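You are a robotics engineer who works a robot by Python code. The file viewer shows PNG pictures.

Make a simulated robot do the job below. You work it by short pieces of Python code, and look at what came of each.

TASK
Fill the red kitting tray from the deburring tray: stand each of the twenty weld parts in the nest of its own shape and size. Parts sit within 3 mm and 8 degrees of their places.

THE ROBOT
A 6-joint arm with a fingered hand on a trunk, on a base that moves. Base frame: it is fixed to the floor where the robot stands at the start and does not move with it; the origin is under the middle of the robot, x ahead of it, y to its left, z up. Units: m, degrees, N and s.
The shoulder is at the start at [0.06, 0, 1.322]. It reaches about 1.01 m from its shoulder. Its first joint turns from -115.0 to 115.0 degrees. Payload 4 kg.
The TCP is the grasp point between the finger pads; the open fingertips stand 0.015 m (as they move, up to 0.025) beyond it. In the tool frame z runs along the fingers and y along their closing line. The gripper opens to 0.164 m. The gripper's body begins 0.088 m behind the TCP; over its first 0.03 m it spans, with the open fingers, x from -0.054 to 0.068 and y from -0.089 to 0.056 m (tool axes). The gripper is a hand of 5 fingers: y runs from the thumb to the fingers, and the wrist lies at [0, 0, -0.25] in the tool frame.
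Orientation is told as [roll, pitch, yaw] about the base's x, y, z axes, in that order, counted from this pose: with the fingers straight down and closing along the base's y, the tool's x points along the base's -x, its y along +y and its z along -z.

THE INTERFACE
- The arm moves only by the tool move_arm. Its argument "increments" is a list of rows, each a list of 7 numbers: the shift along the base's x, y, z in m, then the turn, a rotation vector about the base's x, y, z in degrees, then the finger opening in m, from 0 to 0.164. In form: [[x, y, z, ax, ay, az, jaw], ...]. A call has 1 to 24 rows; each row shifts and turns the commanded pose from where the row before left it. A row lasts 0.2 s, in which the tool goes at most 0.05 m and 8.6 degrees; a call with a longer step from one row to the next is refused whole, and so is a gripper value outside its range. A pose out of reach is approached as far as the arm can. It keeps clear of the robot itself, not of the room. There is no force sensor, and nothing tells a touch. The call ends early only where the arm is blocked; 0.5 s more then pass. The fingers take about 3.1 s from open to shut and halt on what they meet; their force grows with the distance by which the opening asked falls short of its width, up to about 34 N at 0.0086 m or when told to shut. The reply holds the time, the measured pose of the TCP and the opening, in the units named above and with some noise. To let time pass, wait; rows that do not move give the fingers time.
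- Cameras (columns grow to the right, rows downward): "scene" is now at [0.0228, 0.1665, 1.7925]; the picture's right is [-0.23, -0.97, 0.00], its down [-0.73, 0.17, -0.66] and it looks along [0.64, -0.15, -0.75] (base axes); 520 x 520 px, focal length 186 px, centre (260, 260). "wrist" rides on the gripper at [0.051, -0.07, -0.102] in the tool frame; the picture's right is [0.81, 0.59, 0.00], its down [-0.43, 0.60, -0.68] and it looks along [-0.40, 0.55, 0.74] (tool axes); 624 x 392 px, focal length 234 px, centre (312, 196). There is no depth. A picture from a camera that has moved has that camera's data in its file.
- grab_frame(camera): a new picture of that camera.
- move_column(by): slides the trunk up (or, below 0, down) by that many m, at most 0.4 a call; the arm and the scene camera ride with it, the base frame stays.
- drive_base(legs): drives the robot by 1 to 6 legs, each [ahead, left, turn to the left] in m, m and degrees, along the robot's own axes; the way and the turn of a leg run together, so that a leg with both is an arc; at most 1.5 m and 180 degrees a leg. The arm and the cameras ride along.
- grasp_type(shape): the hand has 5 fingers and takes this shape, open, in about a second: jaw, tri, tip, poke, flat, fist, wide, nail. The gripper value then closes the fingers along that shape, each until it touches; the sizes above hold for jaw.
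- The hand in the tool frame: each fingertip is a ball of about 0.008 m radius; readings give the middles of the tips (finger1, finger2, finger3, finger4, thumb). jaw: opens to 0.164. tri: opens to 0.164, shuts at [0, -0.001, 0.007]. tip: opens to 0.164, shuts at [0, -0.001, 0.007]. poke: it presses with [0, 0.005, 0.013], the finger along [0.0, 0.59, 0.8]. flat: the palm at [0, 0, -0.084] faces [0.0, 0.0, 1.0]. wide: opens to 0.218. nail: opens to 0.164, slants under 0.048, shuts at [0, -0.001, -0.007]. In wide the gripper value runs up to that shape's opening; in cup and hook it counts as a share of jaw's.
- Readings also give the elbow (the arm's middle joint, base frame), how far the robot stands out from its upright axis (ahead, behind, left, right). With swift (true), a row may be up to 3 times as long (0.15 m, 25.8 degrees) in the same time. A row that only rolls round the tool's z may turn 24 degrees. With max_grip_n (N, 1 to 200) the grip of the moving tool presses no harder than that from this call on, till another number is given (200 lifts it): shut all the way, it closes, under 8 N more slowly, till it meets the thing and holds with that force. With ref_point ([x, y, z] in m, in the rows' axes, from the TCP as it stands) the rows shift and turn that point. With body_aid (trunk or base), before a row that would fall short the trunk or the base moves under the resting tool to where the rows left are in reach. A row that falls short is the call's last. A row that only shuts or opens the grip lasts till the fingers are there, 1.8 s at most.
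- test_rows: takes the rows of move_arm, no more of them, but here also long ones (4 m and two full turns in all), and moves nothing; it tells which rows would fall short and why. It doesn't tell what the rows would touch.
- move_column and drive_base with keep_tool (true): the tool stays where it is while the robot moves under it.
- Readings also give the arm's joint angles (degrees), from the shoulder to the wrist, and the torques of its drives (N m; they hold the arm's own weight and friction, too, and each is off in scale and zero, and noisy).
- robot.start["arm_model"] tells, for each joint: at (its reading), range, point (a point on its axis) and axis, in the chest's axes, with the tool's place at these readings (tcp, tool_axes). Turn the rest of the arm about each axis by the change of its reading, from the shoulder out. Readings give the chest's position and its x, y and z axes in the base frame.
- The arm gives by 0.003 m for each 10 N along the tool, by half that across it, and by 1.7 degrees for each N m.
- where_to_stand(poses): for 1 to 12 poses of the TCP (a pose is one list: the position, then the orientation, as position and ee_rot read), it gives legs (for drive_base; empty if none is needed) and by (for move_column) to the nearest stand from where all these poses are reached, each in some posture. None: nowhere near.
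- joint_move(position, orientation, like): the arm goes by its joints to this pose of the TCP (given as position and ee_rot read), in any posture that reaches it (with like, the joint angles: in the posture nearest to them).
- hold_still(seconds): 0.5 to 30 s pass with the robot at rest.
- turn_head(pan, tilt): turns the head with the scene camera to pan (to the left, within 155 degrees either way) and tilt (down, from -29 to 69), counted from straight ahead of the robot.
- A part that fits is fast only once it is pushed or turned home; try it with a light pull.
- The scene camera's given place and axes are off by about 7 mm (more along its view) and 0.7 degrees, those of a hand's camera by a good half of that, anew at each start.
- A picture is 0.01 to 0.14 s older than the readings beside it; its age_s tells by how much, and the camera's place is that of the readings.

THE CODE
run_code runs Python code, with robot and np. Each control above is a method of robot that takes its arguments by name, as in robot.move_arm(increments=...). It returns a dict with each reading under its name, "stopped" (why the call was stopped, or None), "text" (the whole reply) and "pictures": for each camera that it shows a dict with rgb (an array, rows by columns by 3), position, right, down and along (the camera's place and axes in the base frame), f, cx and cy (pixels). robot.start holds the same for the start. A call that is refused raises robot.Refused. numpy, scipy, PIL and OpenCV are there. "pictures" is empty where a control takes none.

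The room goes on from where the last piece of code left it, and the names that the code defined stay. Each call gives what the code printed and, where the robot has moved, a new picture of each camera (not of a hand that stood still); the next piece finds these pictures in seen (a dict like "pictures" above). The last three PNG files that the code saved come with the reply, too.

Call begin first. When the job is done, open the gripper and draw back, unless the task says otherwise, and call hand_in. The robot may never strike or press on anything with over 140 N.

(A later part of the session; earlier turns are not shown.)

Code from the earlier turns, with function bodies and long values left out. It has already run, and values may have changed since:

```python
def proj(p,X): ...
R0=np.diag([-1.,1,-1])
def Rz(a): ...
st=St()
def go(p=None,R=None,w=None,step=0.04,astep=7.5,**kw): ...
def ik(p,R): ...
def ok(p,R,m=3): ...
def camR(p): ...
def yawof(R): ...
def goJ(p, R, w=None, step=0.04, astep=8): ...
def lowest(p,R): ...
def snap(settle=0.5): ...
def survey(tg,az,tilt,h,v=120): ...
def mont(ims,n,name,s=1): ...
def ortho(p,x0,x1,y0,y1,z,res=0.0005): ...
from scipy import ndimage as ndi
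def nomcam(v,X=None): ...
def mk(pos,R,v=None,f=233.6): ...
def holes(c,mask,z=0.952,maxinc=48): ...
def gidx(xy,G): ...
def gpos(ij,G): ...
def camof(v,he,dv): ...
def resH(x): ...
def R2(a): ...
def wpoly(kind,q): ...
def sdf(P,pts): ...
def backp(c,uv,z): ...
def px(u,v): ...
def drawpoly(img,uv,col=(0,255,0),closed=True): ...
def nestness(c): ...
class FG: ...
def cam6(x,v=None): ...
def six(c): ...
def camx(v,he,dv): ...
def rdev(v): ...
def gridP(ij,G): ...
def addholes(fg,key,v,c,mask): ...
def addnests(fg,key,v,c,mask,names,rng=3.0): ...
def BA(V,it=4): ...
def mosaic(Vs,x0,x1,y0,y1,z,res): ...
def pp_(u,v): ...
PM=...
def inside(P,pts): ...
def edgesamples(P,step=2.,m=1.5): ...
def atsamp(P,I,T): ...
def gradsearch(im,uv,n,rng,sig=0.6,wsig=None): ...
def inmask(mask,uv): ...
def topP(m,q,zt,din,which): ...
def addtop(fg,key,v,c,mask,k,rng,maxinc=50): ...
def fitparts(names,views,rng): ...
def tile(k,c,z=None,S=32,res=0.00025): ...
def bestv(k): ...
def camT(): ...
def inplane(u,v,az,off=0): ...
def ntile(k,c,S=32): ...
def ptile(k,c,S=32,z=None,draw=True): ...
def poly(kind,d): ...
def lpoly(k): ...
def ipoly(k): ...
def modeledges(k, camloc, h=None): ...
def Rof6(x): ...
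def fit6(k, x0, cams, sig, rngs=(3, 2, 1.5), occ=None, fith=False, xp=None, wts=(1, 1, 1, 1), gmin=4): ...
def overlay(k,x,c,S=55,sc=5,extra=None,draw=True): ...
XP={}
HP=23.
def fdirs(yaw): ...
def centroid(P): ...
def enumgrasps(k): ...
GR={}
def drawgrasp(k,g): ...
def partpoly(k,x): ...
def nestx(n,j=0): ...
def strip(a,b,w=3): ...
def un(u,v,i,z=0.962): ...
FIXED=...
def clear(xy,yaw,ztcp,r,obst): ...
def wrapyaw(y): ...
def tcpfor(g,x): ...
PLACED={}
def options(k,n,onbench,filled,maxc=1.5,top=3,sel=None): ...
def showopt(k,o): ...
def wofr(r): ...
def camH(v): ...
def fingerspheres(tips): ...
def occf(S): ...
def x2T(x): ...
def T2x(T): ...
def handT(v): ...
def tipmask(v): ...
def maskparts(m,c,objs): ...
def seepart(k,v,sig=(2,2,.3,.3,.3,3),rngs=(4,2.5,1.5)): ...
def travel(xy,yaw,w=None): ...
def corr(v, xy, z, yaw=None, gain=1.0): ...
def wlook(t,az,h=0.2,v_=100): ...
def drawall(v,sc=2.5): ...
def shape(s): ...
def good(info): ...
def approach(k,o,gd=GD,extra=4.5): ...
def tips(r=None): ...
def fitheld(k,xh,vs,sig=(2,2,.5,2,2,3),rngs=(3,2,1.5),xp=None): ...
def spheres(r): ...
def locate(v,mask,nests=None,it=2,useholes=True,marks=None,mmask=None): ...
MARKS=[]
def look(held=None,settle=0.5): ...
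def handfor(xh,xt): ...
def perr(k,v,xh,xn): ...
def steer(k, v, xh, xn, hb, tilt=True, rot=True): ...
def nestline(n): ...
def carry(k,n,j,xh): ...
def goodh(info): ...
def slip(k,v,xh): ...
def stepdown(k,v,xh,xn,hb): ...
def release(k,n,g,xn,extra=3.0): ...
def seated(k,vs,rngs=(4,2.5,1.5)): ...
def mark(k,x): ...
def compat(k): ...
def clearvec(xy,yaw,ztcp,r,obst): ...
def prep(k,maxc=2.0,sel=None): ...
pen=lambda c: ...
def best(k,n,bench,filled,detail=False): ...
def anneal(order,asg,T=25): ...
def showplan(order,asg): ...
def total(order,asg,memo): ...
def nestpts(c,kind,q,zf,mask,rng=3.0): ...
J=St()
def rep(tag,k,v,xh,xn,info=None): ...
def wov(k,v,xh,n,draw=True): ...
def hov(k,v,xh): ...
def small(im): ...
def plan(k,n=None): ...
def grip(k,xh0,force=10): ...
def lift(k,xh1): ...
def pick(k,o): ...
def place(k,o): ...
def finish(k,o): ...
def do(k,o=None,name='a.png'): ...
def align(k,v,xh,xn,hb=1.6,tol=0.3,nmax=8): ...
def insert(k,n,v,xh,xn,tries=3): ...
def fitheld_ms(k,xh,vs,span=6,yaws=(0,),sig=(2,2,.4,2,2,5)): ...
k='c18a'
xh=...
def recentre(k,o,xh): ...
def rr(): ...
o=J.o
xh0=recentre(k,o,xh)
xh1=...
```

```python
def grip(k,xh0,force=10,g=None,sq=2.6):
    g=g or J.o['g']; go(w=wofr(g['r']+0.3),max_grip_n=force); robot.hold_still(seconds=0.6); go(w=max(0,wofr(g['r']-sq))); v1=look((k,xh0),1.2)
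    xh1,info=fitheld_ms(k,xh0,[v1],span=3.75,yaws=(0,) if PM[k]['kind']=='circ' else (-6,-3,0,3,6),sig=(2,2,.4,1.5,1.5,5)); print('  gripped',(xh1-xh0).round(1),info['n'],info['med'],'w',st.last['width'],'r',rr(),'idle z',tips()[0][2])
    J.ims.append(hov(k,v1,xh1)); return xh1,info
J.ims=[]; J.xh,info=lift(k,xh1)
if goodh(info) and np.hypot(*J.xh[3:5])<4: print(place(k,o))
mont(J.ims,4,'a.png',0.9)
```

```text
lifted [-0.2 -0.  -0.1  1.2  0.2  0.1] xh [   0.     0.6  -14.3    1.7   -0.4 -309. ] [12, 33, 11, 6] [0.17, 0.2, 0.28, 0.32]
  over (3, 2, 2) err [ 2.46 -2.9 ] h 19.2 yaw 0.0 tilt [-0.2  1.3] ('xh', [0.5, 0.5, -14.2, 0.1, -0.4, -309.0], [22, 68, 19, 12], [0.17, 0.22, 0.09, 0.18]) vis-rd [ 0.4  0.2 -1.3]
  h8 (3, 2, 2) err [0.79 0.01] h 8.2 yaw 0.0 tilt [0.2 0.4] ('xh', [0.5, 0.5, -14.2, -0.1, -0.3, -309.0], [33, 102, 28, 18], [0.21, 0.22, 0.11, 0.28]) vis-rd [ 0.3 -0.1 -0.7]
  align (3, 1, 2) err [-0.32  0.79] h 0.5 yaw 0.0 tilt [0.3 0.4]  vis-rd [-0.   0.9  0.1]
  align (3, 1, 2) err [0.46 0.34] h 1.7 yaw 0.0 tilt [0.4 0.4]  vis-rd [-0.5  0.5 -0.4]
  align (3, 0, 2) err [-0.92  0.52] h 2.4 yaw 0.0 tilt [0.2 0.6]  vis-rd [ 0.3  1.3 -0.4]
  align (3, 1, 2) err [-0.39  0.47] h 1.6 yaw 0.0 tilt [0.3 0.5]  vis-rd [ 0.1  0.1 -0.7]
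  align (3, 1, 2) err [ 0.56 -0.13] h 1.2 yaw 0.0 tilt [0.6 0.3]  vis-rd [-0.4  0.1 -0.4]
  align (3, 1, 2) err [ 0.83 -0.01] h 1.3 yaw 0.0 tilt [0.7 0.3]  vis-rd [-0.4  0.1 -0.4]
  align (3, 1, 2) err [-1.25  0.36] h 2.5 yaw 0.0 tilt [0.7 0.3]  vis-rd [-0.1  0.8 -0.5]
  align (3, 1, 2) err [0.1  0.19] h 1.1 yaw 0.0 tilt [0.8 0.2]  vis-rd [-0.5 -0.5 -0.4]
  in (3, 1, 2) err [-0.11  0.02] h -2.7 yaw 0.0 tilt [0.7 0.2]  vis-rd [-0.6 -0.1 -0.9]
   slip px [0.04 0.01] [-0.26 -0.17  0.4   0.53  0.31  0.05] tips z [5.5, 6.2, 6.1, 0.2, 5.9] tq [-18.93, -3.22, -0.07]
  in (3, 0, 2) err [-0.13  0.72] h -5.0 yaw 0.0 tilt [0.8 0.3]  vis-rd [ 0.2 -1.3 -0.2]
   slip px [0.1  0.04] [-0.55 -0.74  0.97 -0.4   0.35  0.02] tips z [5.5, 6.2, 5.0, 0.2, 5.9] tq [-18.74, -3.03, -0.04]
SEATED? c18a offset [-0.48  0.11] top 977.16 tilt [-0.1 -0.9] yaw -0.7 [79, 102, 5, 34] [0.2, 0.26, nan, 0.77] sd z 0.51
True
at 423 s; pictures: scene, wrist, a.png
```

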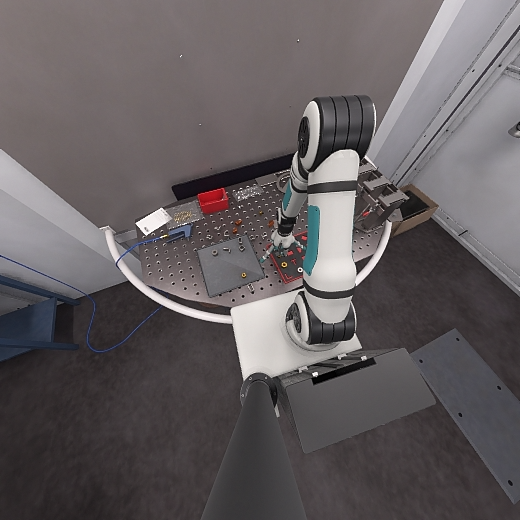

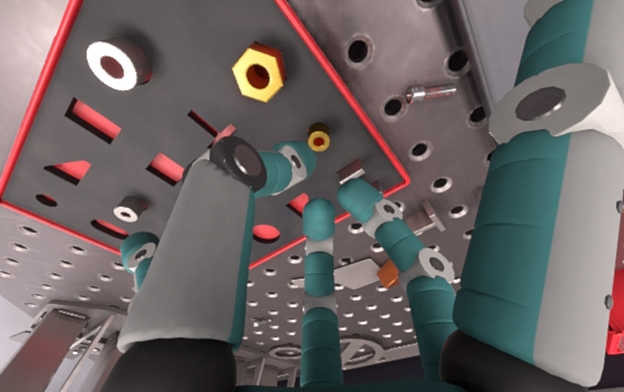

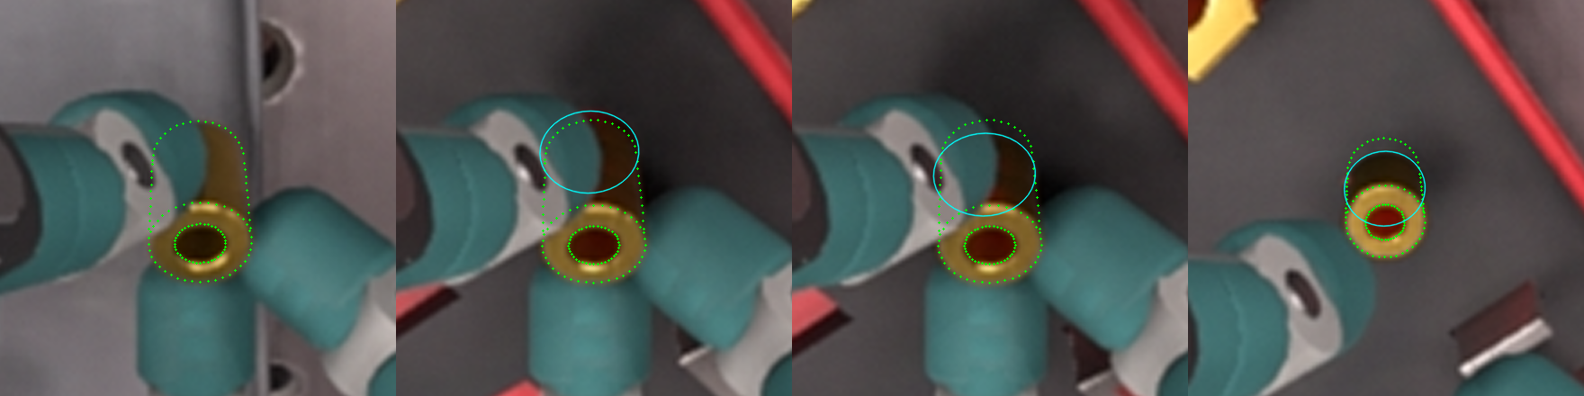

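```python
def align(k,v,xh,xn,tol=0.33,nmax=8):
    for i in range(nmax):
        x,e,h,ya=perr(k,v,xh,xn); big=abs(ya)>0.4 or np.hypot(*x[3:5])>0.9; hb=1.2 if h>2.0 else 2.7
        go(*steer(k,v,xh,xn,hb,rot=big)); v=look((k,xh)); x2,info=fitheld(k,xh,[v],sig=(.6,.6,.1,.3,.3,.7),rngs=(2,1.5))
        if goodh(info): xh=x2
        x,e,h,ya=rep('align',k,v,xh,xn)
        if np.hypot(*e)<tol+0.06*i and abs(ya)<0.6 and h<3.6: break
    return v,xh
do('T') and do('hexS',name='b.png')
```

```text
gd 5.0 -> T T      th  80 c [-1.   4.5] r 24.5 cost 5.1 | yaw   -2 clr 10.3 | j 0 yaw  -93 clr 3.8
hover (1, 0, 0) seen-map [ 0.2  0.4 -0.5  0.   0.1  0.3] [71, 0, 24, 48] [0.14, None, 0.13, 0.4]
down (0, 0, 0) seen-map [-0.3 -0.2 -0.4 -0.2  0.1 -0.4] err [ 0.9  0.5 -0.4] [71, 0, 23, 49] [0.16, None, 0.14, 0.41]
down (0, 0, 0) seen-map [-0.4  0.6  0.1 -0.1  0.2 -0.1] err [-0.2  0.8 -2.3] [71, 0, 24, 44] [0.18, None, 0.24, 0.36]
down (0, 0, 0) seen-map [-0.7  0.5 -0.  -0.1  0.2 -0.1] err [0.4 0.3 0.6] [71, 0, 24, 46] [0.17, None, 0.21, 0.27]
  gripped [-1.6  1.7 -0.4 -1.5 -0.9  8.6] [55, 0, 19, 27] [0.13, None, 0.1, 0.42] w 0.0326 r [20.1, 23.8, 20.7] idle z -5.7
  lifted [ 0.3 -0.2 -0.5  0.6  2.6 -1.9] xh [ -5.1  -0.  -14.   -1.1   1.5 -73.5] [55, 0, 25, 29] [0.14, None, 0.06, 0.4]
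  over (0, 3, 2) err [2.09 0.18] h 20.1 yaw 1.2 tilt [1.4 0.9] ('xh', [-5.1, -0.2, -13.9, -2.2, 2.5, -72.8], [108, 0, 45, 39], [0.1, None, 0.27, 0.29]) vis-rd [0.6 0.1 0.4]
  h8 (0, 2, 2) err [ 0.41 -0.95] h 6.8 yaw -0.4 tilt [-0.4  0.2] ('xh', [-5.1, -0.3, -13.8, -2.3, 2.4, -73.0], [162, 0, 71, 57], [0.14, None, 0.23, 0.35]) vis-rd [ 0.3  0.5 -0.2]
  align (0, 2, 1) err [0.06 0.84] h 1.6 yaw -0.4 tilt [-0.8 -0. ]  vis-rd [-0.4 -1.   0.3]
  align (0, 2, 1) err [-0.62 -0.04] h 1.8 yaw -0.4 tilt [-1.1 -0.1]  vis-rd [-1.1  0.4 -0.1]
  align (0, 2, 2) err [0.15 0.34] h 3.3 yaw 0.3 tilt [-0.  0.]  vis-rd [-0.7  0.2 -1.4]
  in (0, 2, 1) err [-0.45  0.54] h -2.6 yaw 0.2 tilt [-0.  0.]  vis-rd [0.4 0.  0.3]
   slip px [-0.03  0.04] [ 0.25  0.22  0.14  1.58 -1.43 -0.61] tips z [2.0, 4.7, 5.1, 3.4, 4.9] tq [-17.55, -2.47, -0.19]
  in (0, 2, 1) err [ 0.36 -0.33] h -5.5 yaw 0.2 tilt [-0.1  0. ]  vis-rd [-0.   0.7 -1. ]
   slip px [ 0.15 -0.86] [-0.34 -0.32 -0.12  0.25 -0.06  0.34] tips z [2.5, 5.9, 4.4, 2.4, 4.9] tq [-17.51, -2.23, -0.16]
SEATED? T offset [-0.44  0.52] top 977.13 tilt [ 0.1 -0.2] yaw 0.2 [183, 0, 0, 65] [0.11, None, None, 0.39] sd z 0.46
T DONE 6
gd 5.0 -> hexS hexS   th 270 c [-1.  0.] r 18.3 cost 3.7 | yaw  -74 clr 8.1 | j 0 yaw  -83 clr 19.1
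hover (0, 0, 0) seen-map [-0.3  0.5 -0.3 -0.4 -0.3 -2.5] [31, 40, 16, 18] [0.54, 0.32, 0.6, 0.25]
PART NOT WHERE EXPECTED
hexS STOPPED 6
at 461 s; pictures: scene, wrist, a.png, b.png
```

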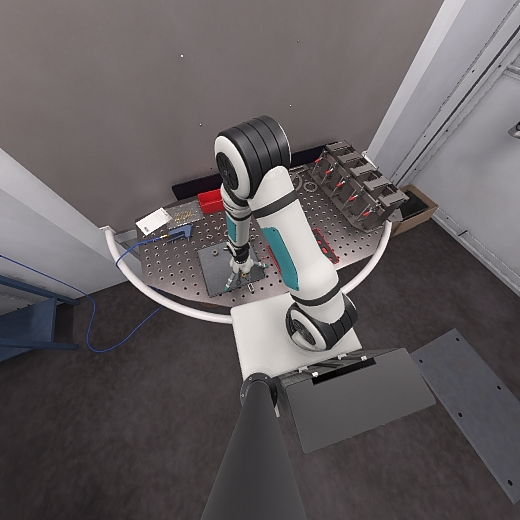

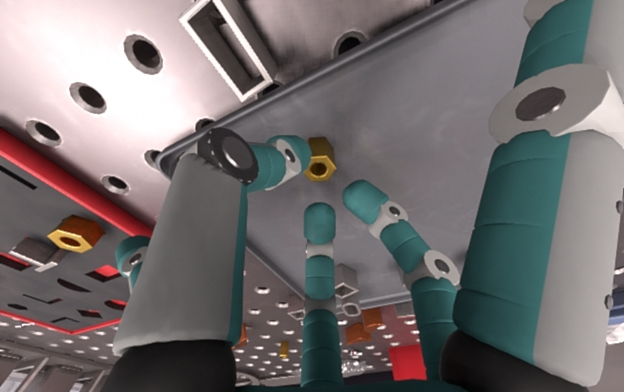

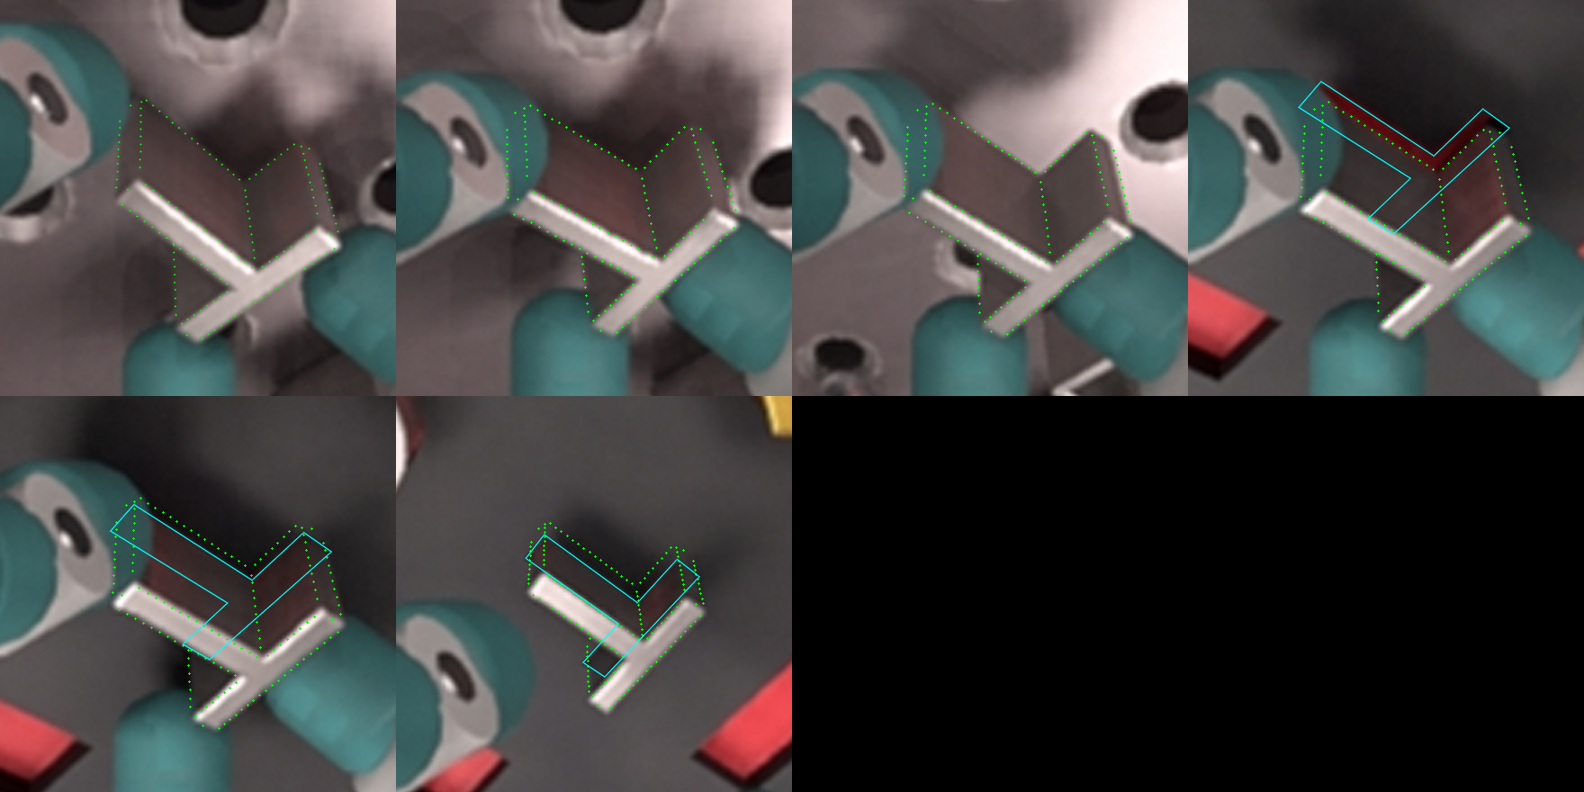

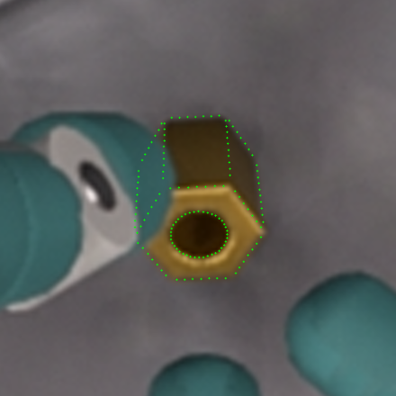

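```python
def good(info): return info['n'][0]>=18 and info['med'][0]<0.7
def goodh(info): return info['n'][0]+info['n'][1]>=12 and info['med'][0] is not None and info['med'][0]<0.7
do('hexS')
```

```text
gd 5.0 -> hexS hexS   th 270 c [-1.  0.] r 18.3 cost 3.7 | yaw  -74 clr 8.1 | j 0 yaw  -83 clr 19.1
hover (0, 0, 0) seen-map [-0.4  0.1 -0.3 -0.4 -0.3 -1.6] [31, 40, 16, 16] [0.51, 0.3, 0.42, 0.27]
down (0, 0, 0) seen-map [ 1.  -0.3 -0.1 -0.3 -0.3  0.2] err [ 1.   0.9 -0.4] [42, 40, 14, 23] [0.12, 0.19, 0.3, 0.18]
down (0, 0, 0) seen-map [ 2.2  0.6 -0.1 -0.4 -0.3  0. ] err [ 0.1 -0.6  0.5] [42, 40, 13, 12] [0.09, 0.19, 0.37, 0.12]
  gripped [-1.4 -0.9  0.1  0.4 -0.9 -4.3] [19, 40, 13, 8] [0.12, 0.18, 0.08, 0.17] w 0.0208 r [16.2, 15.9, 15.3] idle z 5.1
  lifted [ 0.  -0.  -0.   0.3 -0.5  0.2] xh [ -0.7   0.1 -13.2   0.6  -0.8  85.5] [19, 40, 13, 13] [0.2, 0.15, 0.09, 0.16]
  over (0, 4, 0) err [1.63 1.72] h 19.7 yaw -0.6 tilt [1.7 0.2] ('xh', [-1.3, 0.0, -12.9, 0.6, 0.5, 84.4], [38, 80, 19, 13], [0.1, 0.22, 0.27, 0.34]) vis-rd [ 0.1  0.2 -0.9]
  h8 (1, 4, 0) err [-0.47 -0.69] h 9.4 yaw -0.6 tilt [0.1 0.3] ('xh', [-1.4, -0.0, -12.8, 0.9, 0.7, 83.9], [57, 120, 33, 15], [0.1, 0.2, 0.27, 0.3]) vis-rd [-0.5 -0.3 -0.1]
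  align (2, 3, 0) err [-0.42  0.22] h -0.1 yaw -0.1 tilt [ 0.2 -0.1]  vis-rd [-0.7  0.3  0.3]
  align (1, 3, 0) err [-0.37  0.02] h 1.8 yaw -0.1 tilt [ 0.4 -0.1]  vis-rd [-1.4  0.6 -0.7]
  in (2, 3, 0) err [-0.33 -0.27] h -1.7 yaw -0.1 tilt [ 0.3 -0.1]  vis-rd [-0.5  0.4 -0.1]
   slip px [0.08 0.44] [-0.1   0.07  0.13 -0.65  0.96  0.45] tips z [5.1, 4.4, 6.2, 5.5, 5.0] tq [-23.15, -5.39, -0.12]
  in (1, 3, 0) err [0.51 0.09] h -5.6 yaw -0.0 tilt [ 0.4 -0.1]  vis-rd [-0.2  0.1 -0.4]
   slip px [0.05 0.35] [-0.24 -0.4   0.67 -0.62  0.19 -0.04] tips z [5.1, 4.4, 5.3, 5.5, 5.2] tq [-23.18, -5.57, -0.23]
SEATED? hexS offset [-0.3   0.47] top 978.28 tilt [0. 0.] yaw -1.7 [82, 108, 10, 45] [0.1, 0.22, nan, 0.51] sd z 0.49
hexS DONE 7
at 490 s; pictures: scene, wrist, a.png
```

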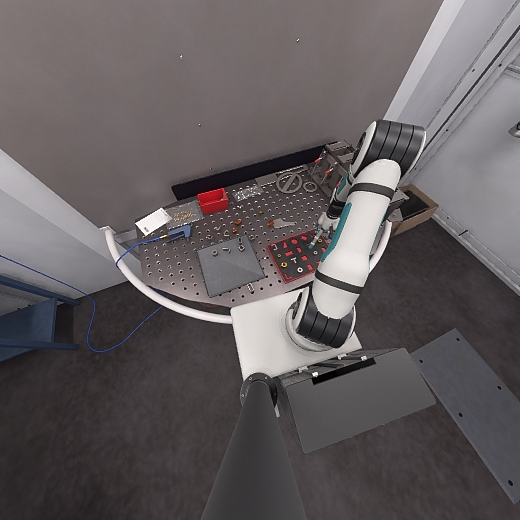

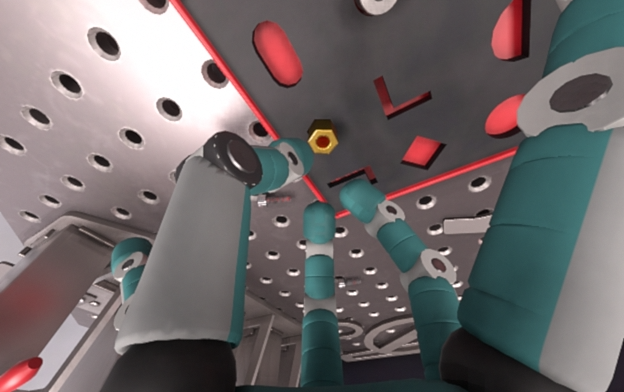

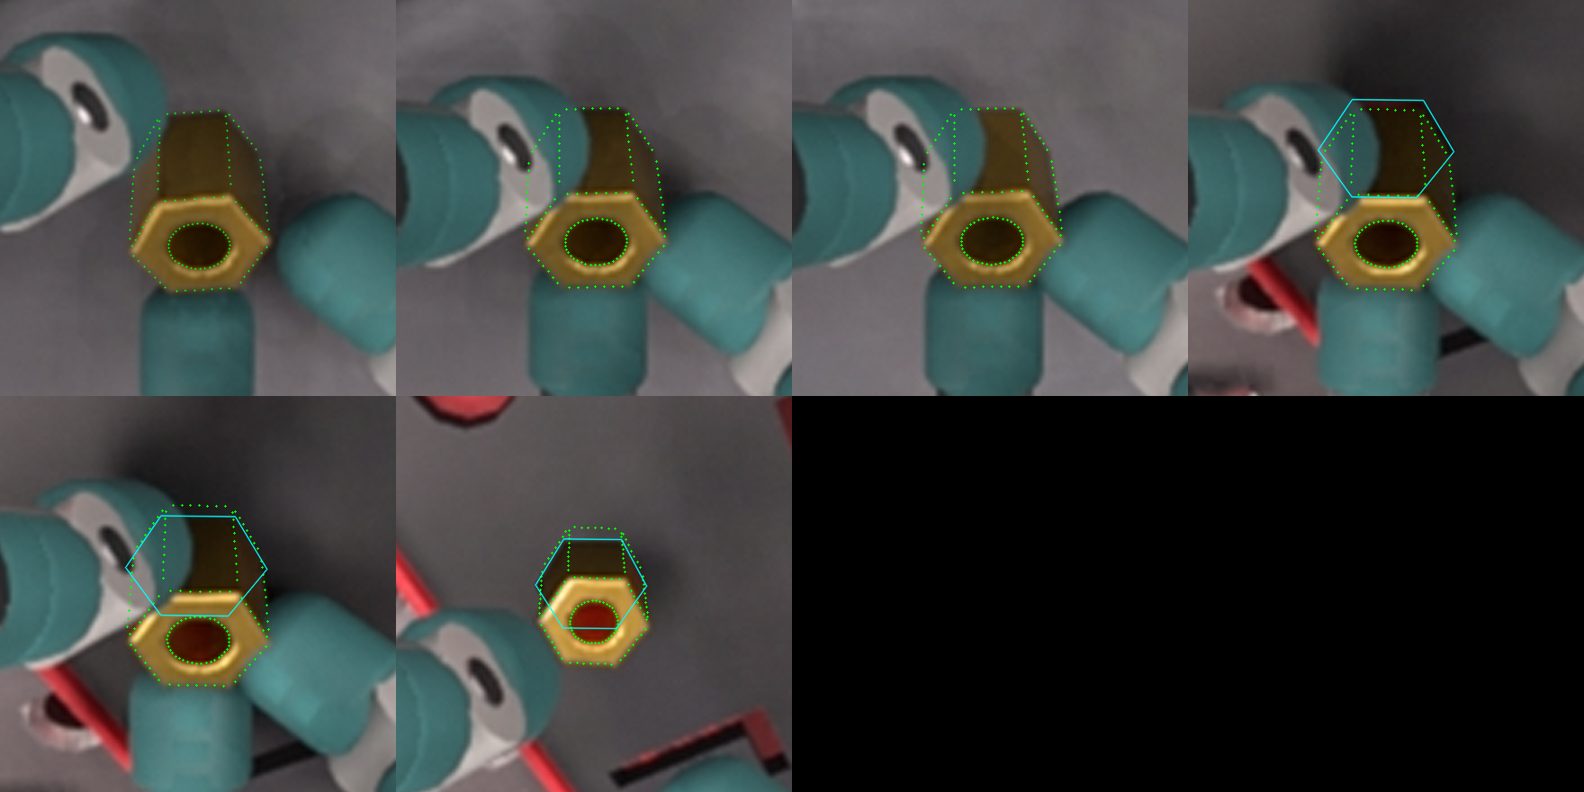

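```python
def Tgrasp(g,gd): T=np.eye(4); T[:3,:3]=Rz(g['th']); T[:3,3]=[*g['c'],12-gd+6.6]; return T
def clear3(Th,r,obst):
    S=spheres(r); P=(S[:,:3]@R0)@Th[:3,:3].T+Th[:3,3]; out=[(P[:,2]-S[:,3]-950)]
    for O,zt in obst:
        s=sdf(O,P[:,:2]); z=P[:,2]; out.append(np.where((s>0)|(z>zt),np.hypot(np.maximum(s,0),np.maximum(z-zt,0)),np.maximum(s,z-zt))-S[:,3])
    out=np.array(out); return out[0,:18].min().round(1),out[0,18:].min().round(1),out[1:].min().round(1)
k='triB'; o=plan(k); ob=FIXED+[(partpoly(j,XP[j]),XP[j][2]+12) for j in XP if j!=k]
for g in GR[k][:12]:
    Th=x2T(XP[k])@Tgrasp(g,5); R=Th[:3,:3]@R0; print(g['th'],g['c'],round(g['cost'],1),clear3(Th,g['r']+4,ob),ok(Th[:3,3]/1000,R),ik(Th[:3,3]/1000,R).round(0))
```

```text
gd 5.0 -> triB triB   th 135 c [-8.5 -2.5] r 17.8 cost 5.4 | yaw  -75 clr 8.7 | j 0 yaw -128 clr 12.2
140.0 [-9.  -2.5] 5.4 (np.float64(6.5), np.float64(1.6), np.float64(19.4)) True [  2.  69.   0.  66. -18.  52. -10.]
135.0 [-8.5 -2.5] 5.4 (np.float64(6.6), np.float64(-0.3), np.float64(14.5)) True [  2.  69.   0.  67. -18.  52.  -5.]
145.0 [-9.5 -2. ] 5.6 (np.float64(6.6), np.float64(3.6), np.float64(25.5)) True [  2.  69.   0.  66. -18.  52. -15.]
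130.0 [-8.  -2.5] 6.0 (np.float64(6.6), np.float64(-2.0), np.float64(11.5)) True [  2.  69.   0.  67. -18.  52.   0.]
150.0 [-9.5 -2. ] 6.0 (np.float64(6.5), np.float64(5.6), np.float64(31.7)) True [  2.  69.   0.  66. -18.  52. -20.]
335.0 [-12.5  -0.5] 6.2 (np.float64(7.1), np.float64(-4.7), np.float64(-0.4)) True [  3.  70.   0.  66. -18.  52. 155.]
340.0 [-14.5   0. ] 6.2 (np.float64(7.1), np.float64(-3.0), np.float64(8.4)) True [  3.  70.   0.  65. -18.  52. 149.]
345.0 [-15.   -0.5] 6.2 (np.float64(6.8), np.float64(-1.5), np.float64(17.3)) True [  3.  70.   0.  65. -18.  52. 144.]
165.0 [-10.5  -2.5] 6.3 (np.float64(6.3), np.float64(11.7), np.float64(41.5)) True [  2.  70.   0.  66. -18.  52. -35.]
170.0 [-10.   -2.5] 6.4 (np.float64(6.3), np.float64(13.8), np.float64(40.2)) True [  2.  70.   0.  66. -18.  52. -40.]
125.0 [-7.5 -2.5] 6.6 (np.float64(6.7), np.float64(-3.6), np.float64(12.9)) True [  2.  69.   0.  67. -18.  52.   5.]
175.0 [-10.   -2.5] 6.7 (np.float64(6.4), np.float64(15.9), np.float64(39.1)) True [  2.  70.   0.  66. -18.  52. -45.]
at 490 s; pictures: none, as the robot has not moved
```

```python
g=[g for g in GR[k] if g['th']==145][0]; o=dict(o,g=g,gd=4.5); J.k=k;J.o=o;J.ims=[]
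xy2,yaw2=tcpfor(g,nestx('triB')); print('nest clearance',clear(xy2,yaw2,981.6,g['r']+2.5,[(partpoly(j,XP[j]),978) for j in PLACED]))
def tiltgo(v,up):
    Th=x2T(XP[k])@Tgrasp(g,o['gd']-up); R=Th[:3,:3]@R0
    if v is None: return goJ(Th[:3,3]/1000,R,step=0.015)
    return go(st.p+(Th[:3,3]-v['pt'])/1000,R@v['Rt'].T@st.R,step=0.012)
Th=x2T(XP[k])@Tgrasp(g,-60); travel(Th[:2,3],tcpfor(g,XP[k])[1],wofr(g['r']+5)); tiltgo(None,45); tiltgo(None,22)
v=look(); xh,x,info=seepart(k,v,sig=(2,2,.5,2,2,3)); print((x-XP[k]).round(1),info['n'],info['med']); J.ims.append(hov(k,v,xh))
if good(info) and np.hypot(*(x-XP[k])[:2])<2.5:
    XP[k]=x; tiltgo(v,0)
    for i in range(3):
        v=look(); xh,x,info=seepart(k,v,sig=(1.5,1.5,.5,1,1,2),rngs=(2.5,1.5)); e=(x2T(x)@Tgrasp(g,o['gd']))[:3,3]-v['pt']; print((x-XP[k]).round(1),e.round(1),xh.round(1),info['n'],info['med'])
        if np.linalg.norm(e)<1.0 or i==2: break
        go(st.p+e/1000)
    J.ims.append(hov(k,v,xh))
mont(J.ims,2,'a.png')
```

```text
nest clearance [10.6112 15.7753]
[ 0.3 -0.5 -0.  -3.   2.7 -0.8] [50, 0, 20, 9] [0.09, None, 0.03, 0.29]
[-0.3 -0.   0.5 -0.2 -0.2 -0.2] [-0.1  0.6 -0.4] [  -7.3   -6.8  -14.4   -0.1   -0.2 -145.4] [67, 0, 18, 20] [0.16, None, 0.08, 0.49]
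at 497 s; pictures: scene, wrist, a.png
```

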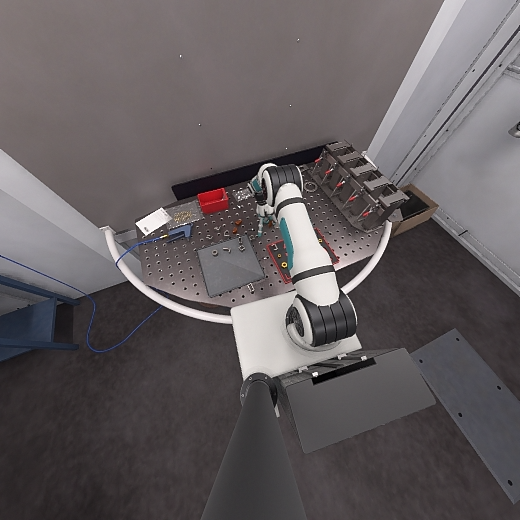

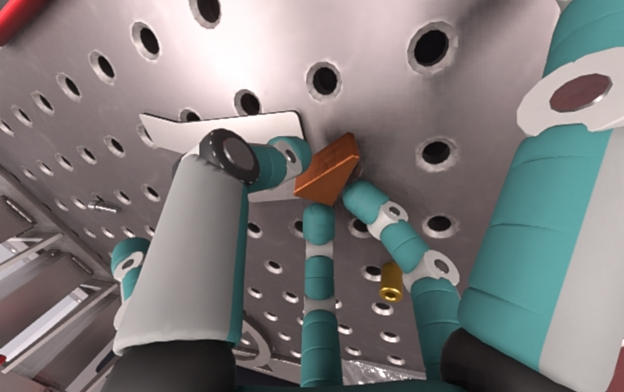

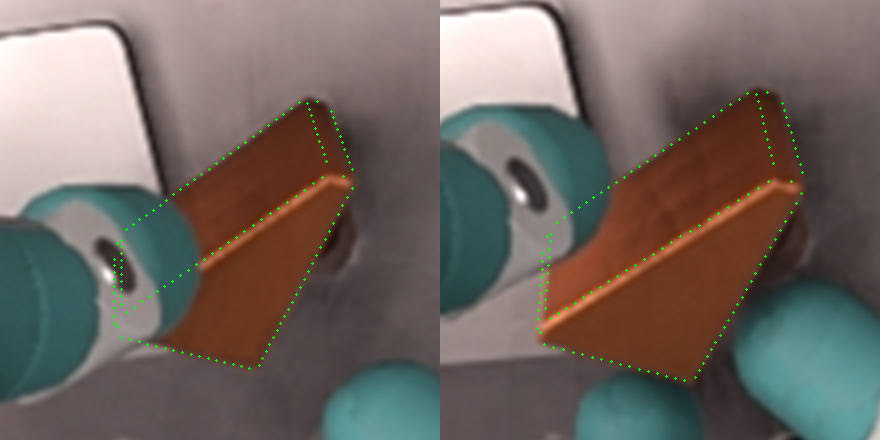

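```python
J.ims=[]; xh1,info=grip(k,xh); J.xh=xh1
if goodh(info) and np.hypot(*(xh1-xh)[:2])<4: J.xh,info=lift(k,xh1)
mont(J.ims,2,'a.png')
```

```text
gripped [ 0.6  0.2 -0.   1.   0.3  0.2] [34, 0, 16, 10] [0.14, None, 0.04, 0.29] w 0.0188 r [15.9, 16.1, 14.5] idle z 4.2
  lifted [ 0.1  0.5 -0.3 -1.9  0.4  1.6] xh [  -6.6   -6.1  -14.7   -1.     0.5 -143.7] [27, 0, 17, 19] [0.29, None, 0.18, 0.16]
at 502 s; pictures: scene, wrist, a.png
```

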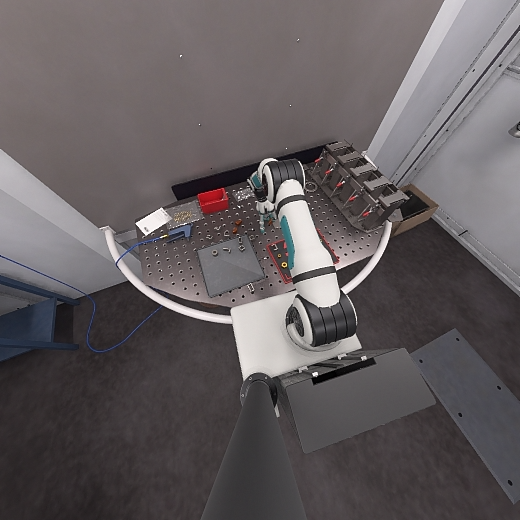

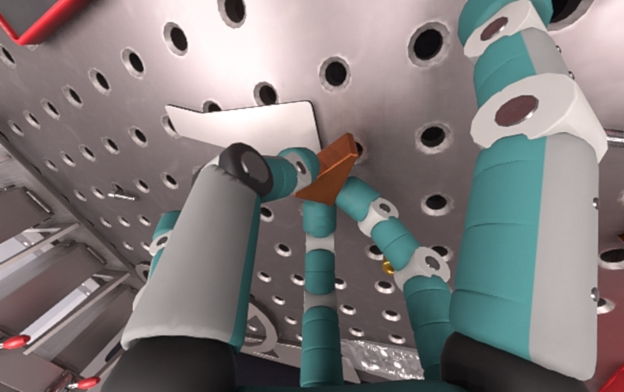

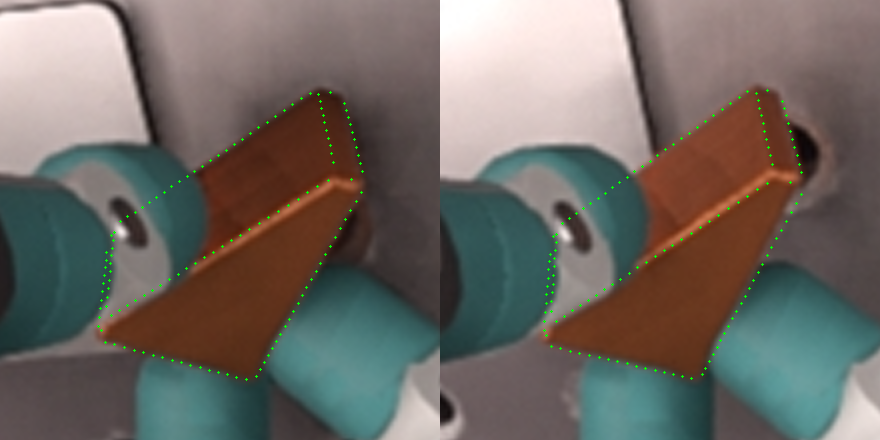

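```python
J.ims=[]; print(place(k,o)); mont(J.ims,3,'a.png')
```

```text
over (0, 4, 1) err [ 2.22 -0.77] h 19.4 yaw 1.3 tilt [-1.4 -2.5] ('xh', [-6.1, -6.6, -14.9, 2.0, 0.1, -142.8], [66, 0, 31, 30], [0.41, None, 0.14, 0.33]) vis-rd [0.1 0.6 0.1]
  h8 (0, 4, 1) err [0.05 0.37] h 7.9 yaw -0.0 tilt [-0.2 -0. ] ('xh', [-6.0, -6.6, -15.0, 2.1, 0.3, -142.8], [91, 0, 42, 29], [0.36, None, 0.13, 0.42]) vis-rd [-0.  -0.3 -0. ]
  align (0, 5, 1) err [0.49 0.18] h 1.4 yaw -0.8 tilt [-0.1  0.1]  vis-rd [-0.1  0.5 -0.3]
  align (0, 4, 1) err [-0.16 -0.  ] h 2.5 yaw -0.3 tilt [0.1 0.3]  vis-rd [-0.6  0.2 -0.4]
  in (0, 5, 1) err [-0.78 -0.19] h -2.8 yaw -0.3 tilt [0.1 0. ]  vis-rd [ 0.1 -0.3 -0.1]
   slip px [-0.33 -0.25] [ 0.39  0.54 -0.6   1.88 -0.46  0.24] tips z [4.2, 6.6, 5.8, 4.7, 5.7] tq [-19.14, -2.6, 0.21]
  in (0, 4, 1) err [0.53 0.29] h -5.1 yaw -0.3 tilt [0.2 0.3]  vis-rd [ 0.2 -0.1  0.5]
   slip px [-0.14 -0.39] [ 0.65  0.67 -0.52  2.82 -2.55 -0.81] tips z [4.2, 6.6, 4.9, 4.7, 5.4] tq [-19.93, -3.6, -0.09]
SEATED? triB offset [-0.04 -0.1 ] top 976.48 tilt [1.7 1.3] yaw 1.6 [143, 0, 6, 22] [0.21, None, nan, 0.85] sd z 0.61
True
at 520 s; pictures: scene, wrist, a.png
```

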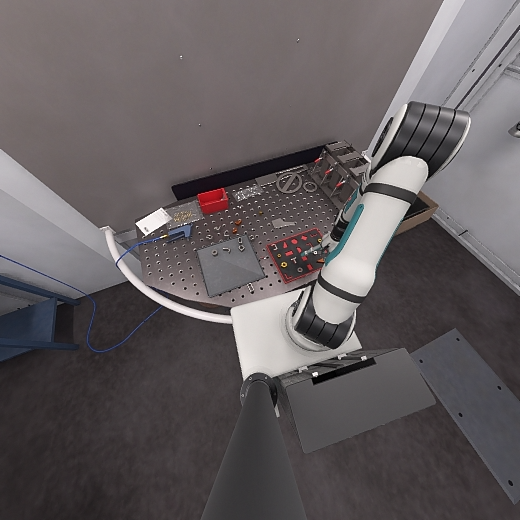

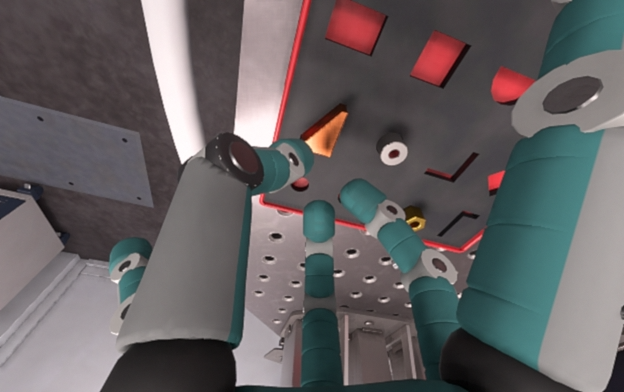

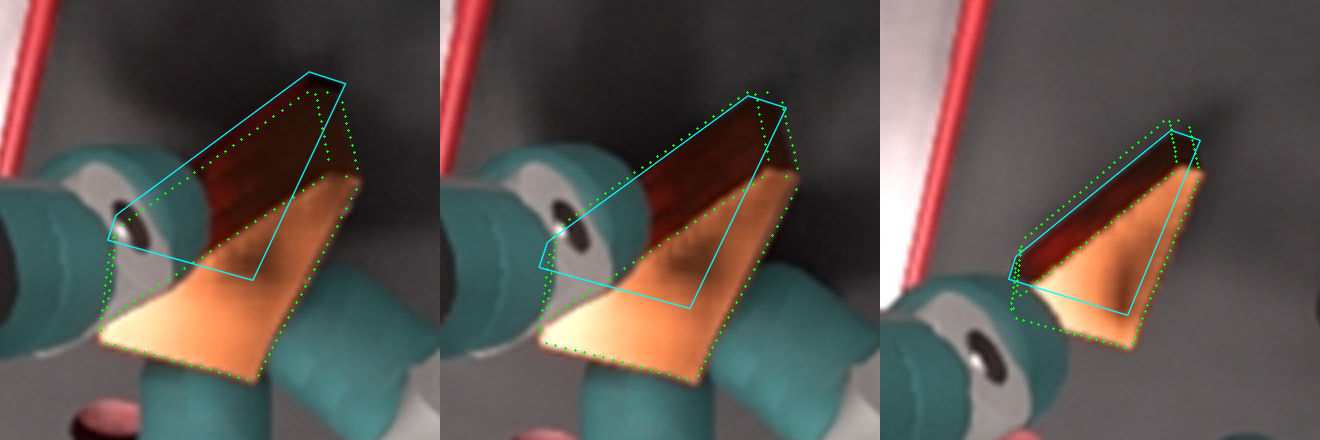

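```python
MARKS.remove('triB'); do('sqS')
```

```text
gd 3.5 -> sqL sqS    th 225 c [-2.  2.] r 22.8 cost 3.2 | yaw -128 clr 3.2 | j 0 yaw -128 clr 8.5
hover (1, 0, 0) seen-map [ 0.2  0.2  0.1  0.1 -0.1  0.9] [51, 44, 0, 7] [0.31, 0.34, None, 0.17]
down (1, 0, 0) seen-map [-0.2 -0.4  0.2 -0.1  0.  -0.3] err [ 1.6 -1.6 -3.4] [61, 46, 9, 21] [0.17, 0.33, 0.08, 0.32]
down (1, 0, 0) seen-map [-0.4 -0.4  0.3 -0.2  0.1 -0.1] err [ 0.2 -0.7 -0.8] [58, 46, 8, 19] [0.18, 0.39, 0.06, 0.49]
  gripped [ 0.  -1.8  0.5 -1.7  1.3  0.3] [39, 35, 13, 16] [0.19, 0.3, 0.34, 0.64] w 0.0331 r [23.3, 19.5, 19.8] idle z 5.4
  lifted [ 0.4  0.8  0.4  3.3 -1.9  1.6] xh [  0.9   2.3 -14.8   1.7  -0.8 137. ] [39, 47, 12, 20] [0.2, 0.38, 0.25, 0.09]
  over (0, 4, 2) err [2.57 0.88] h 18.5 yaw -0.6 tilt [ 0.1 -1. ] ('xh', [0.6, 2.4, -15.2, 2.1, -0.3, 136.1], [76, 84, 27, 13], [0.32, 0.28, 0.11, 0.33]) vis-rd [-0.5  0.1 -1.2]
  h8 (0, 4, 2) err [-0.05  0.27] h 8.5 yaw -0.1 tilt [ 0.4 -0.1] ('xh', [0.6, 2.5, -15.3, 2.2, -0.2, 136.1], [114, 126, 40, 21], [0.29, 0.3, 0.15, 0.33]) vis-rd [0.6 0.2 0.3]
  align (0, 3, 2) err [-0.05 -0.28] h 0.6 yaw 0.5 tilt [ 0.6 -0.3]  vis-rd [-0.4  0.1  0.4]
  in (0, 2, 2) err [0.25 0.83] h -2.1 yaw 0.5 tilt [ 0.5 -0.3]  vis-rd [ 0.1 -0.3 -0.7]
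   slip px [-0.59 -1.16] [ 0.71  0.59 -0.9   3.92 -2.38 -0.46] tips z [5.7, 5.1, 5.2, 5.0, 7.2] tq [-18.9, -3.36, -0.04]
  not in; up again
  refit (0, 4, 2) err [-0.02  0.72] h 4.9 yaw 0.8 tilt [-1.3 -0.9] ('xh', [0.7, 2.2, -15.3, 3.9, -1.0, 136.9], [39, 46, 13, 19], [0.19, 0.31, 0.33, 0.19]) vis-rd [ 0.3 -0.7 -0.9]
  align (0, 3, 2) err [-0.04  0.06] h 1.5 yaw 0.4 tilt [-0.3  0.2]  vis-rd [ 0.9 -1.1  0. ]
  in (0, 3, 2) err [-0.31 -0.54] h -1.9 yaw 0.4 tilt [-0.3  0.2]  vis-rd [ 0.4 -0.9 -0.7]
   slip px [0.31 0.12] [-0.45 -0.49  0.75 -0.5  -0.01  0.75] tips z [5.7, 4.5, 5.2, 5.0, 5.5] tq [-18.91, -2.9, 0.05]
  in (0, 2, 2) err [-0.18 -0.42] h -5.7 yaw 0.4 tilt [-0.3  0.1]  vis-rd [ 0.5 -0.4  0.1]
   slip px [0.04 0.05] [-0.14 -0.15  0.08 -0.62  0.5  -0.39] tips z [5.7, 4.5, 5.2, 5.0, 5.5] tq [-19.44, -3.19, 0.07]
SEATED? sqS offset [-0.4  -0.57] top 976.92 tilt [-0.1 -0. ] yaw 1.1 [129, 119, 2, 34] [0.21, 0.26, nan, 0.24] sd z 0.45
sqS DONE 9
at 551 s; pictures: scene, wrist, a.png
```

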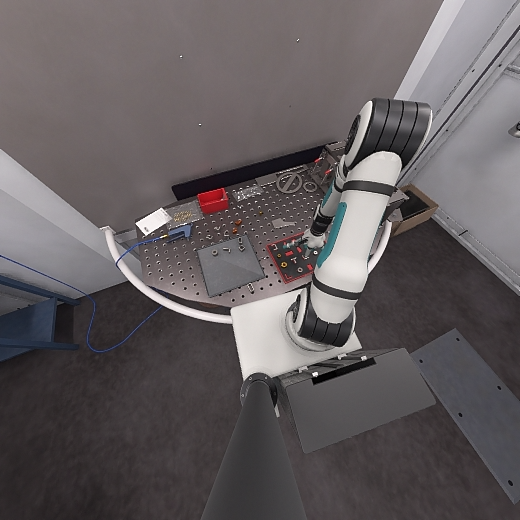

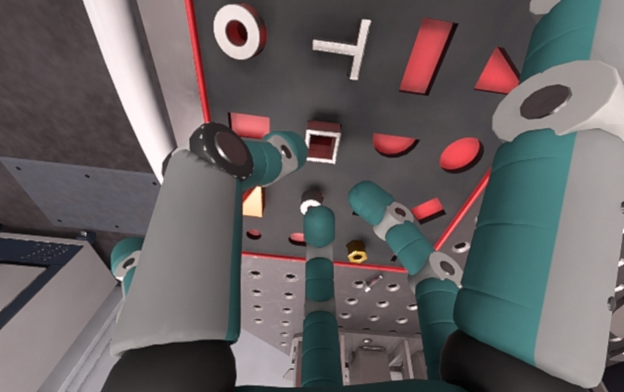

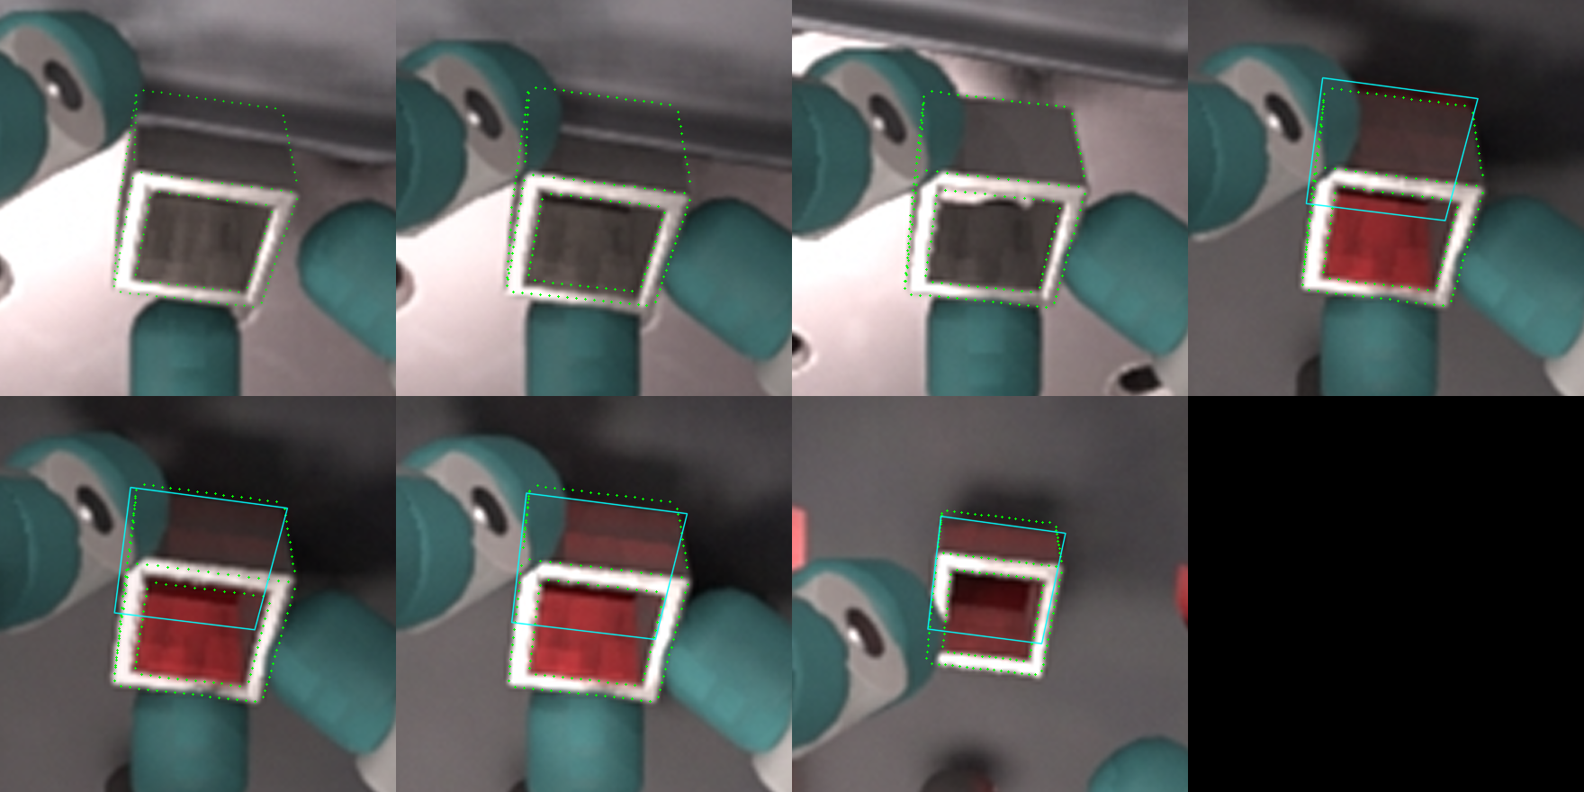

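```python
do('half') and do('sqL',name='b.png')
```

```text
gd 5.0 -> half half   th 270 c [0.5 0. ] r 17.6 cost 3.1 | yaw -218 clr 4.4 | j 0 yaw -173 clr 10.7
hover (0, 0, 0) seen-map [-1.   0.9 -0.1 -0.   0.  -0.6] [27, 0, 14, 17] [0.13, None, 0.25, 0.2]
down (0, 0, 0) seen-map [-1.  -0.7 -0.1 -0.1  0.1  0.8] err [-0.3  0.2  0.3] [44, 0, 13, 22] [0.12, None, 0.07, 0.3]
  gripped [ 0.4  0.3  0.1 -0.3  0.3 -1.8] [16, 0, 12, 20] [0.1, None, 0.09, 0.44] w 0.0191 r [14.8, 16.1, 15.4] idle z 5.1
  lifted [ 0.2 -0.   0.2  0.9 -1.6 -2. ] xh [  1.1  -0.2 -13.1  -0.2  -1.1  87. ] [17, 0, 11, 16] [0.13, None, 0.08, 0.14]
  over (0, 6, 3) err [1.92 0.51] h 18.9 yaw 0.7 tilt [-2.5 -3.3] ('xh', [0.8, -0.5, -13.3, 2.6, 1.4, 87.5], [34, 0, 26, 26], [0.17, None, 0.09, 0.32]) vis-rd [ 0.4 -0.4 -2.1]
  h8 (0, 5, 3) err [ 0.1  -0.73] h 9.4 yaw 0.3 tilt [-0.2 -0.7] ('xh', [0.8, -0.5, -13.3, 2.9, 1.8, 87.5], [51, 0, 38, 37], [0.17, None, 0.13, 0.35]) vis-rd [-0.2  0.5 -1. ]
  align (0, 4, 2) err [ 0.4  -0.62] h 1.0 yaw 0.5 tilt [-0.2 -0.3]  vis-rd [-0.5  0.4 -0.5]
  align (0, 4, 1) err [-0.04  0.27] h 2.6 yaw 0.4 tilt [0.4 0.1]  vis-rd [ 0.6  0.1 -0.5]
  in (0, 4, 2) err [ 0.25 -0.48] h -3.1 yaw 0.3 tilt [0.5 0.1]  vis-rd [0.2 0.1 0.4]
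   slip px [-0.06  0.25] [-0.02  0.01  0.46  1.03 -0.31 -0.38] tips z [5.1, 5.6, 5.0, 4.2, 5.7] tq [-20.95, -4.05, -0.07]
  in (0, 4, 1) err [-0.91 -0.4 ] h -6.1 yaw 0.3 tilt [ 0.3 -0. ]  vis-rd [0.3 1.3 0. ]
   slip px [0.79 1.37] [ 1.04  2.02 -1.41 -0.61 -0.62 -0.63] tips z [5.1, 5.8, 5.7, 4.2, 5.1] tq [-21.13, -4.39, -0.05]
SEATED? half offset [-0.83  0.24] top 977.32 tilt [ 1.8 -1.7] yaw -0.6 [75, 0, 7, 49] [0.17, None, nan, 0.4] sd z 0.66
half DONE 10
gd 5.0 -> sqS sqL    th 135 c [2. 2.] r 22.8 cost 3.2 | yaw -197 clr 4.1 | j 1 yaw  -83 clr 9.1
hover (0, 0, 0) seen-map [ 0.6  0.2 -0.7  0.1 -0.   1. ] [61, 48, 8, 18] [0.29, 0.09, 0.14, 0.44]
down (0, 0, 0) seen-map [ 0.1 -0.1 -0.3 -0.  -0.  -0.5] err [ 0.2  0.6 -1.3] [64, 48, 17, 18] [0.17, 0.2, 0.15, 0.43]
down (0, 0, 0) seen-map [-0.5  0.5 -0.6 -0.  -0.  -0.7] err [ 0.  -0.3  0.6] [64, 48, 22, 23] [0.2, 0.17, 0.08, 0.38]
  gripped [-0.3  0.4 -0.3  1.8  2.   1.5] [42, 48, 6, 17] [0.12, 0.27, 0.07, 0.42] w 0.0303 r [20.2, 20.6, 21.7] idle z 4.5
  lifted [ 0.2  0.1 -0.2 -0.6  0.1  0.1] xh [  -0.2    3.7  -14.1    0.9    2.3 -134.2] [43, 48, 14, 21] [0.08, 0.21, 0.08, 0.69]
  over (1, 4, 0) err [ 0.67 -0.1 ] h 20.2 yaw -0.0 tilt [-0.5 -0.7] ('xh', [-0.2, 3.4, -14.3, 1.5, 1.5, -134.5], [78, 76, 27, 39], [0.41, 0.31, 0.28, 0.62]) vis-rd [ 0.7 -0.3 -0.1]
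  h8 (0, 3, 0) err [-0.21  0.43] h 7.3 yaw -0.6 tilt [-0.5  0.5] ('xh', [-0.2, 3.4, -14.4, 1.2, 1.2, -135.1], [111, 116, 41, 56], [0.32, 0.26, 0.22, 0.53]) vis-rd [-0.6  0.  -0. ]
  align (0, 3, 0) err [0.3  0.29] h 1.0 yaw -0.6 tilt [ 0.2 -0.4]  vis-rd [0.1 0.6 0.1]
  align (0, 3, 0) err [-0.06 -0.09] h 2.4 yaw -0.2 tilt [-0.1  0.4]  vis-rd [-1.5  0.9  0.3]
  in (0, 3, 0) err [-0.33  0.31] h -2.7 yaw -0.1 tilt [-0.1  0.4]  vis-rd [ 0.2 -0.4 -0.7]
   slip px [-0.28  0.3 ] [ 0.42  0.37 -0.1   0.91 -0.54 -0.24] tips z [4.5, 4.8, 5.6, 4.8, 4.9] tq [-22.87, -4.78, 0.08]
  in (0, 3, 0) err [-0.18  0.19] h -4.8 yaw -0.2 tilt [-0.1  0.4]  vis-rd [-0.1  1.  -0.7]
   slip px [-0.22  0.23] [ 0.07 -0.17  0.33  0.08 -0.15  0.02] tips z [4.5, 4.8, 5.6, 4.8, 4.9] tq [-22.86, -5.23, -0.01]
SEATED? sqL offset [-0.67  0.28] top 977.74 tilt [ 1.1 -0.3] yaw -0.4 [127, 128, 18, 38] [0.16, 0.14, nan, 0.44] sd z 0.39
sqL DONE 11
at 613 s; pictures: scene, wrist, a.png, b.png
```

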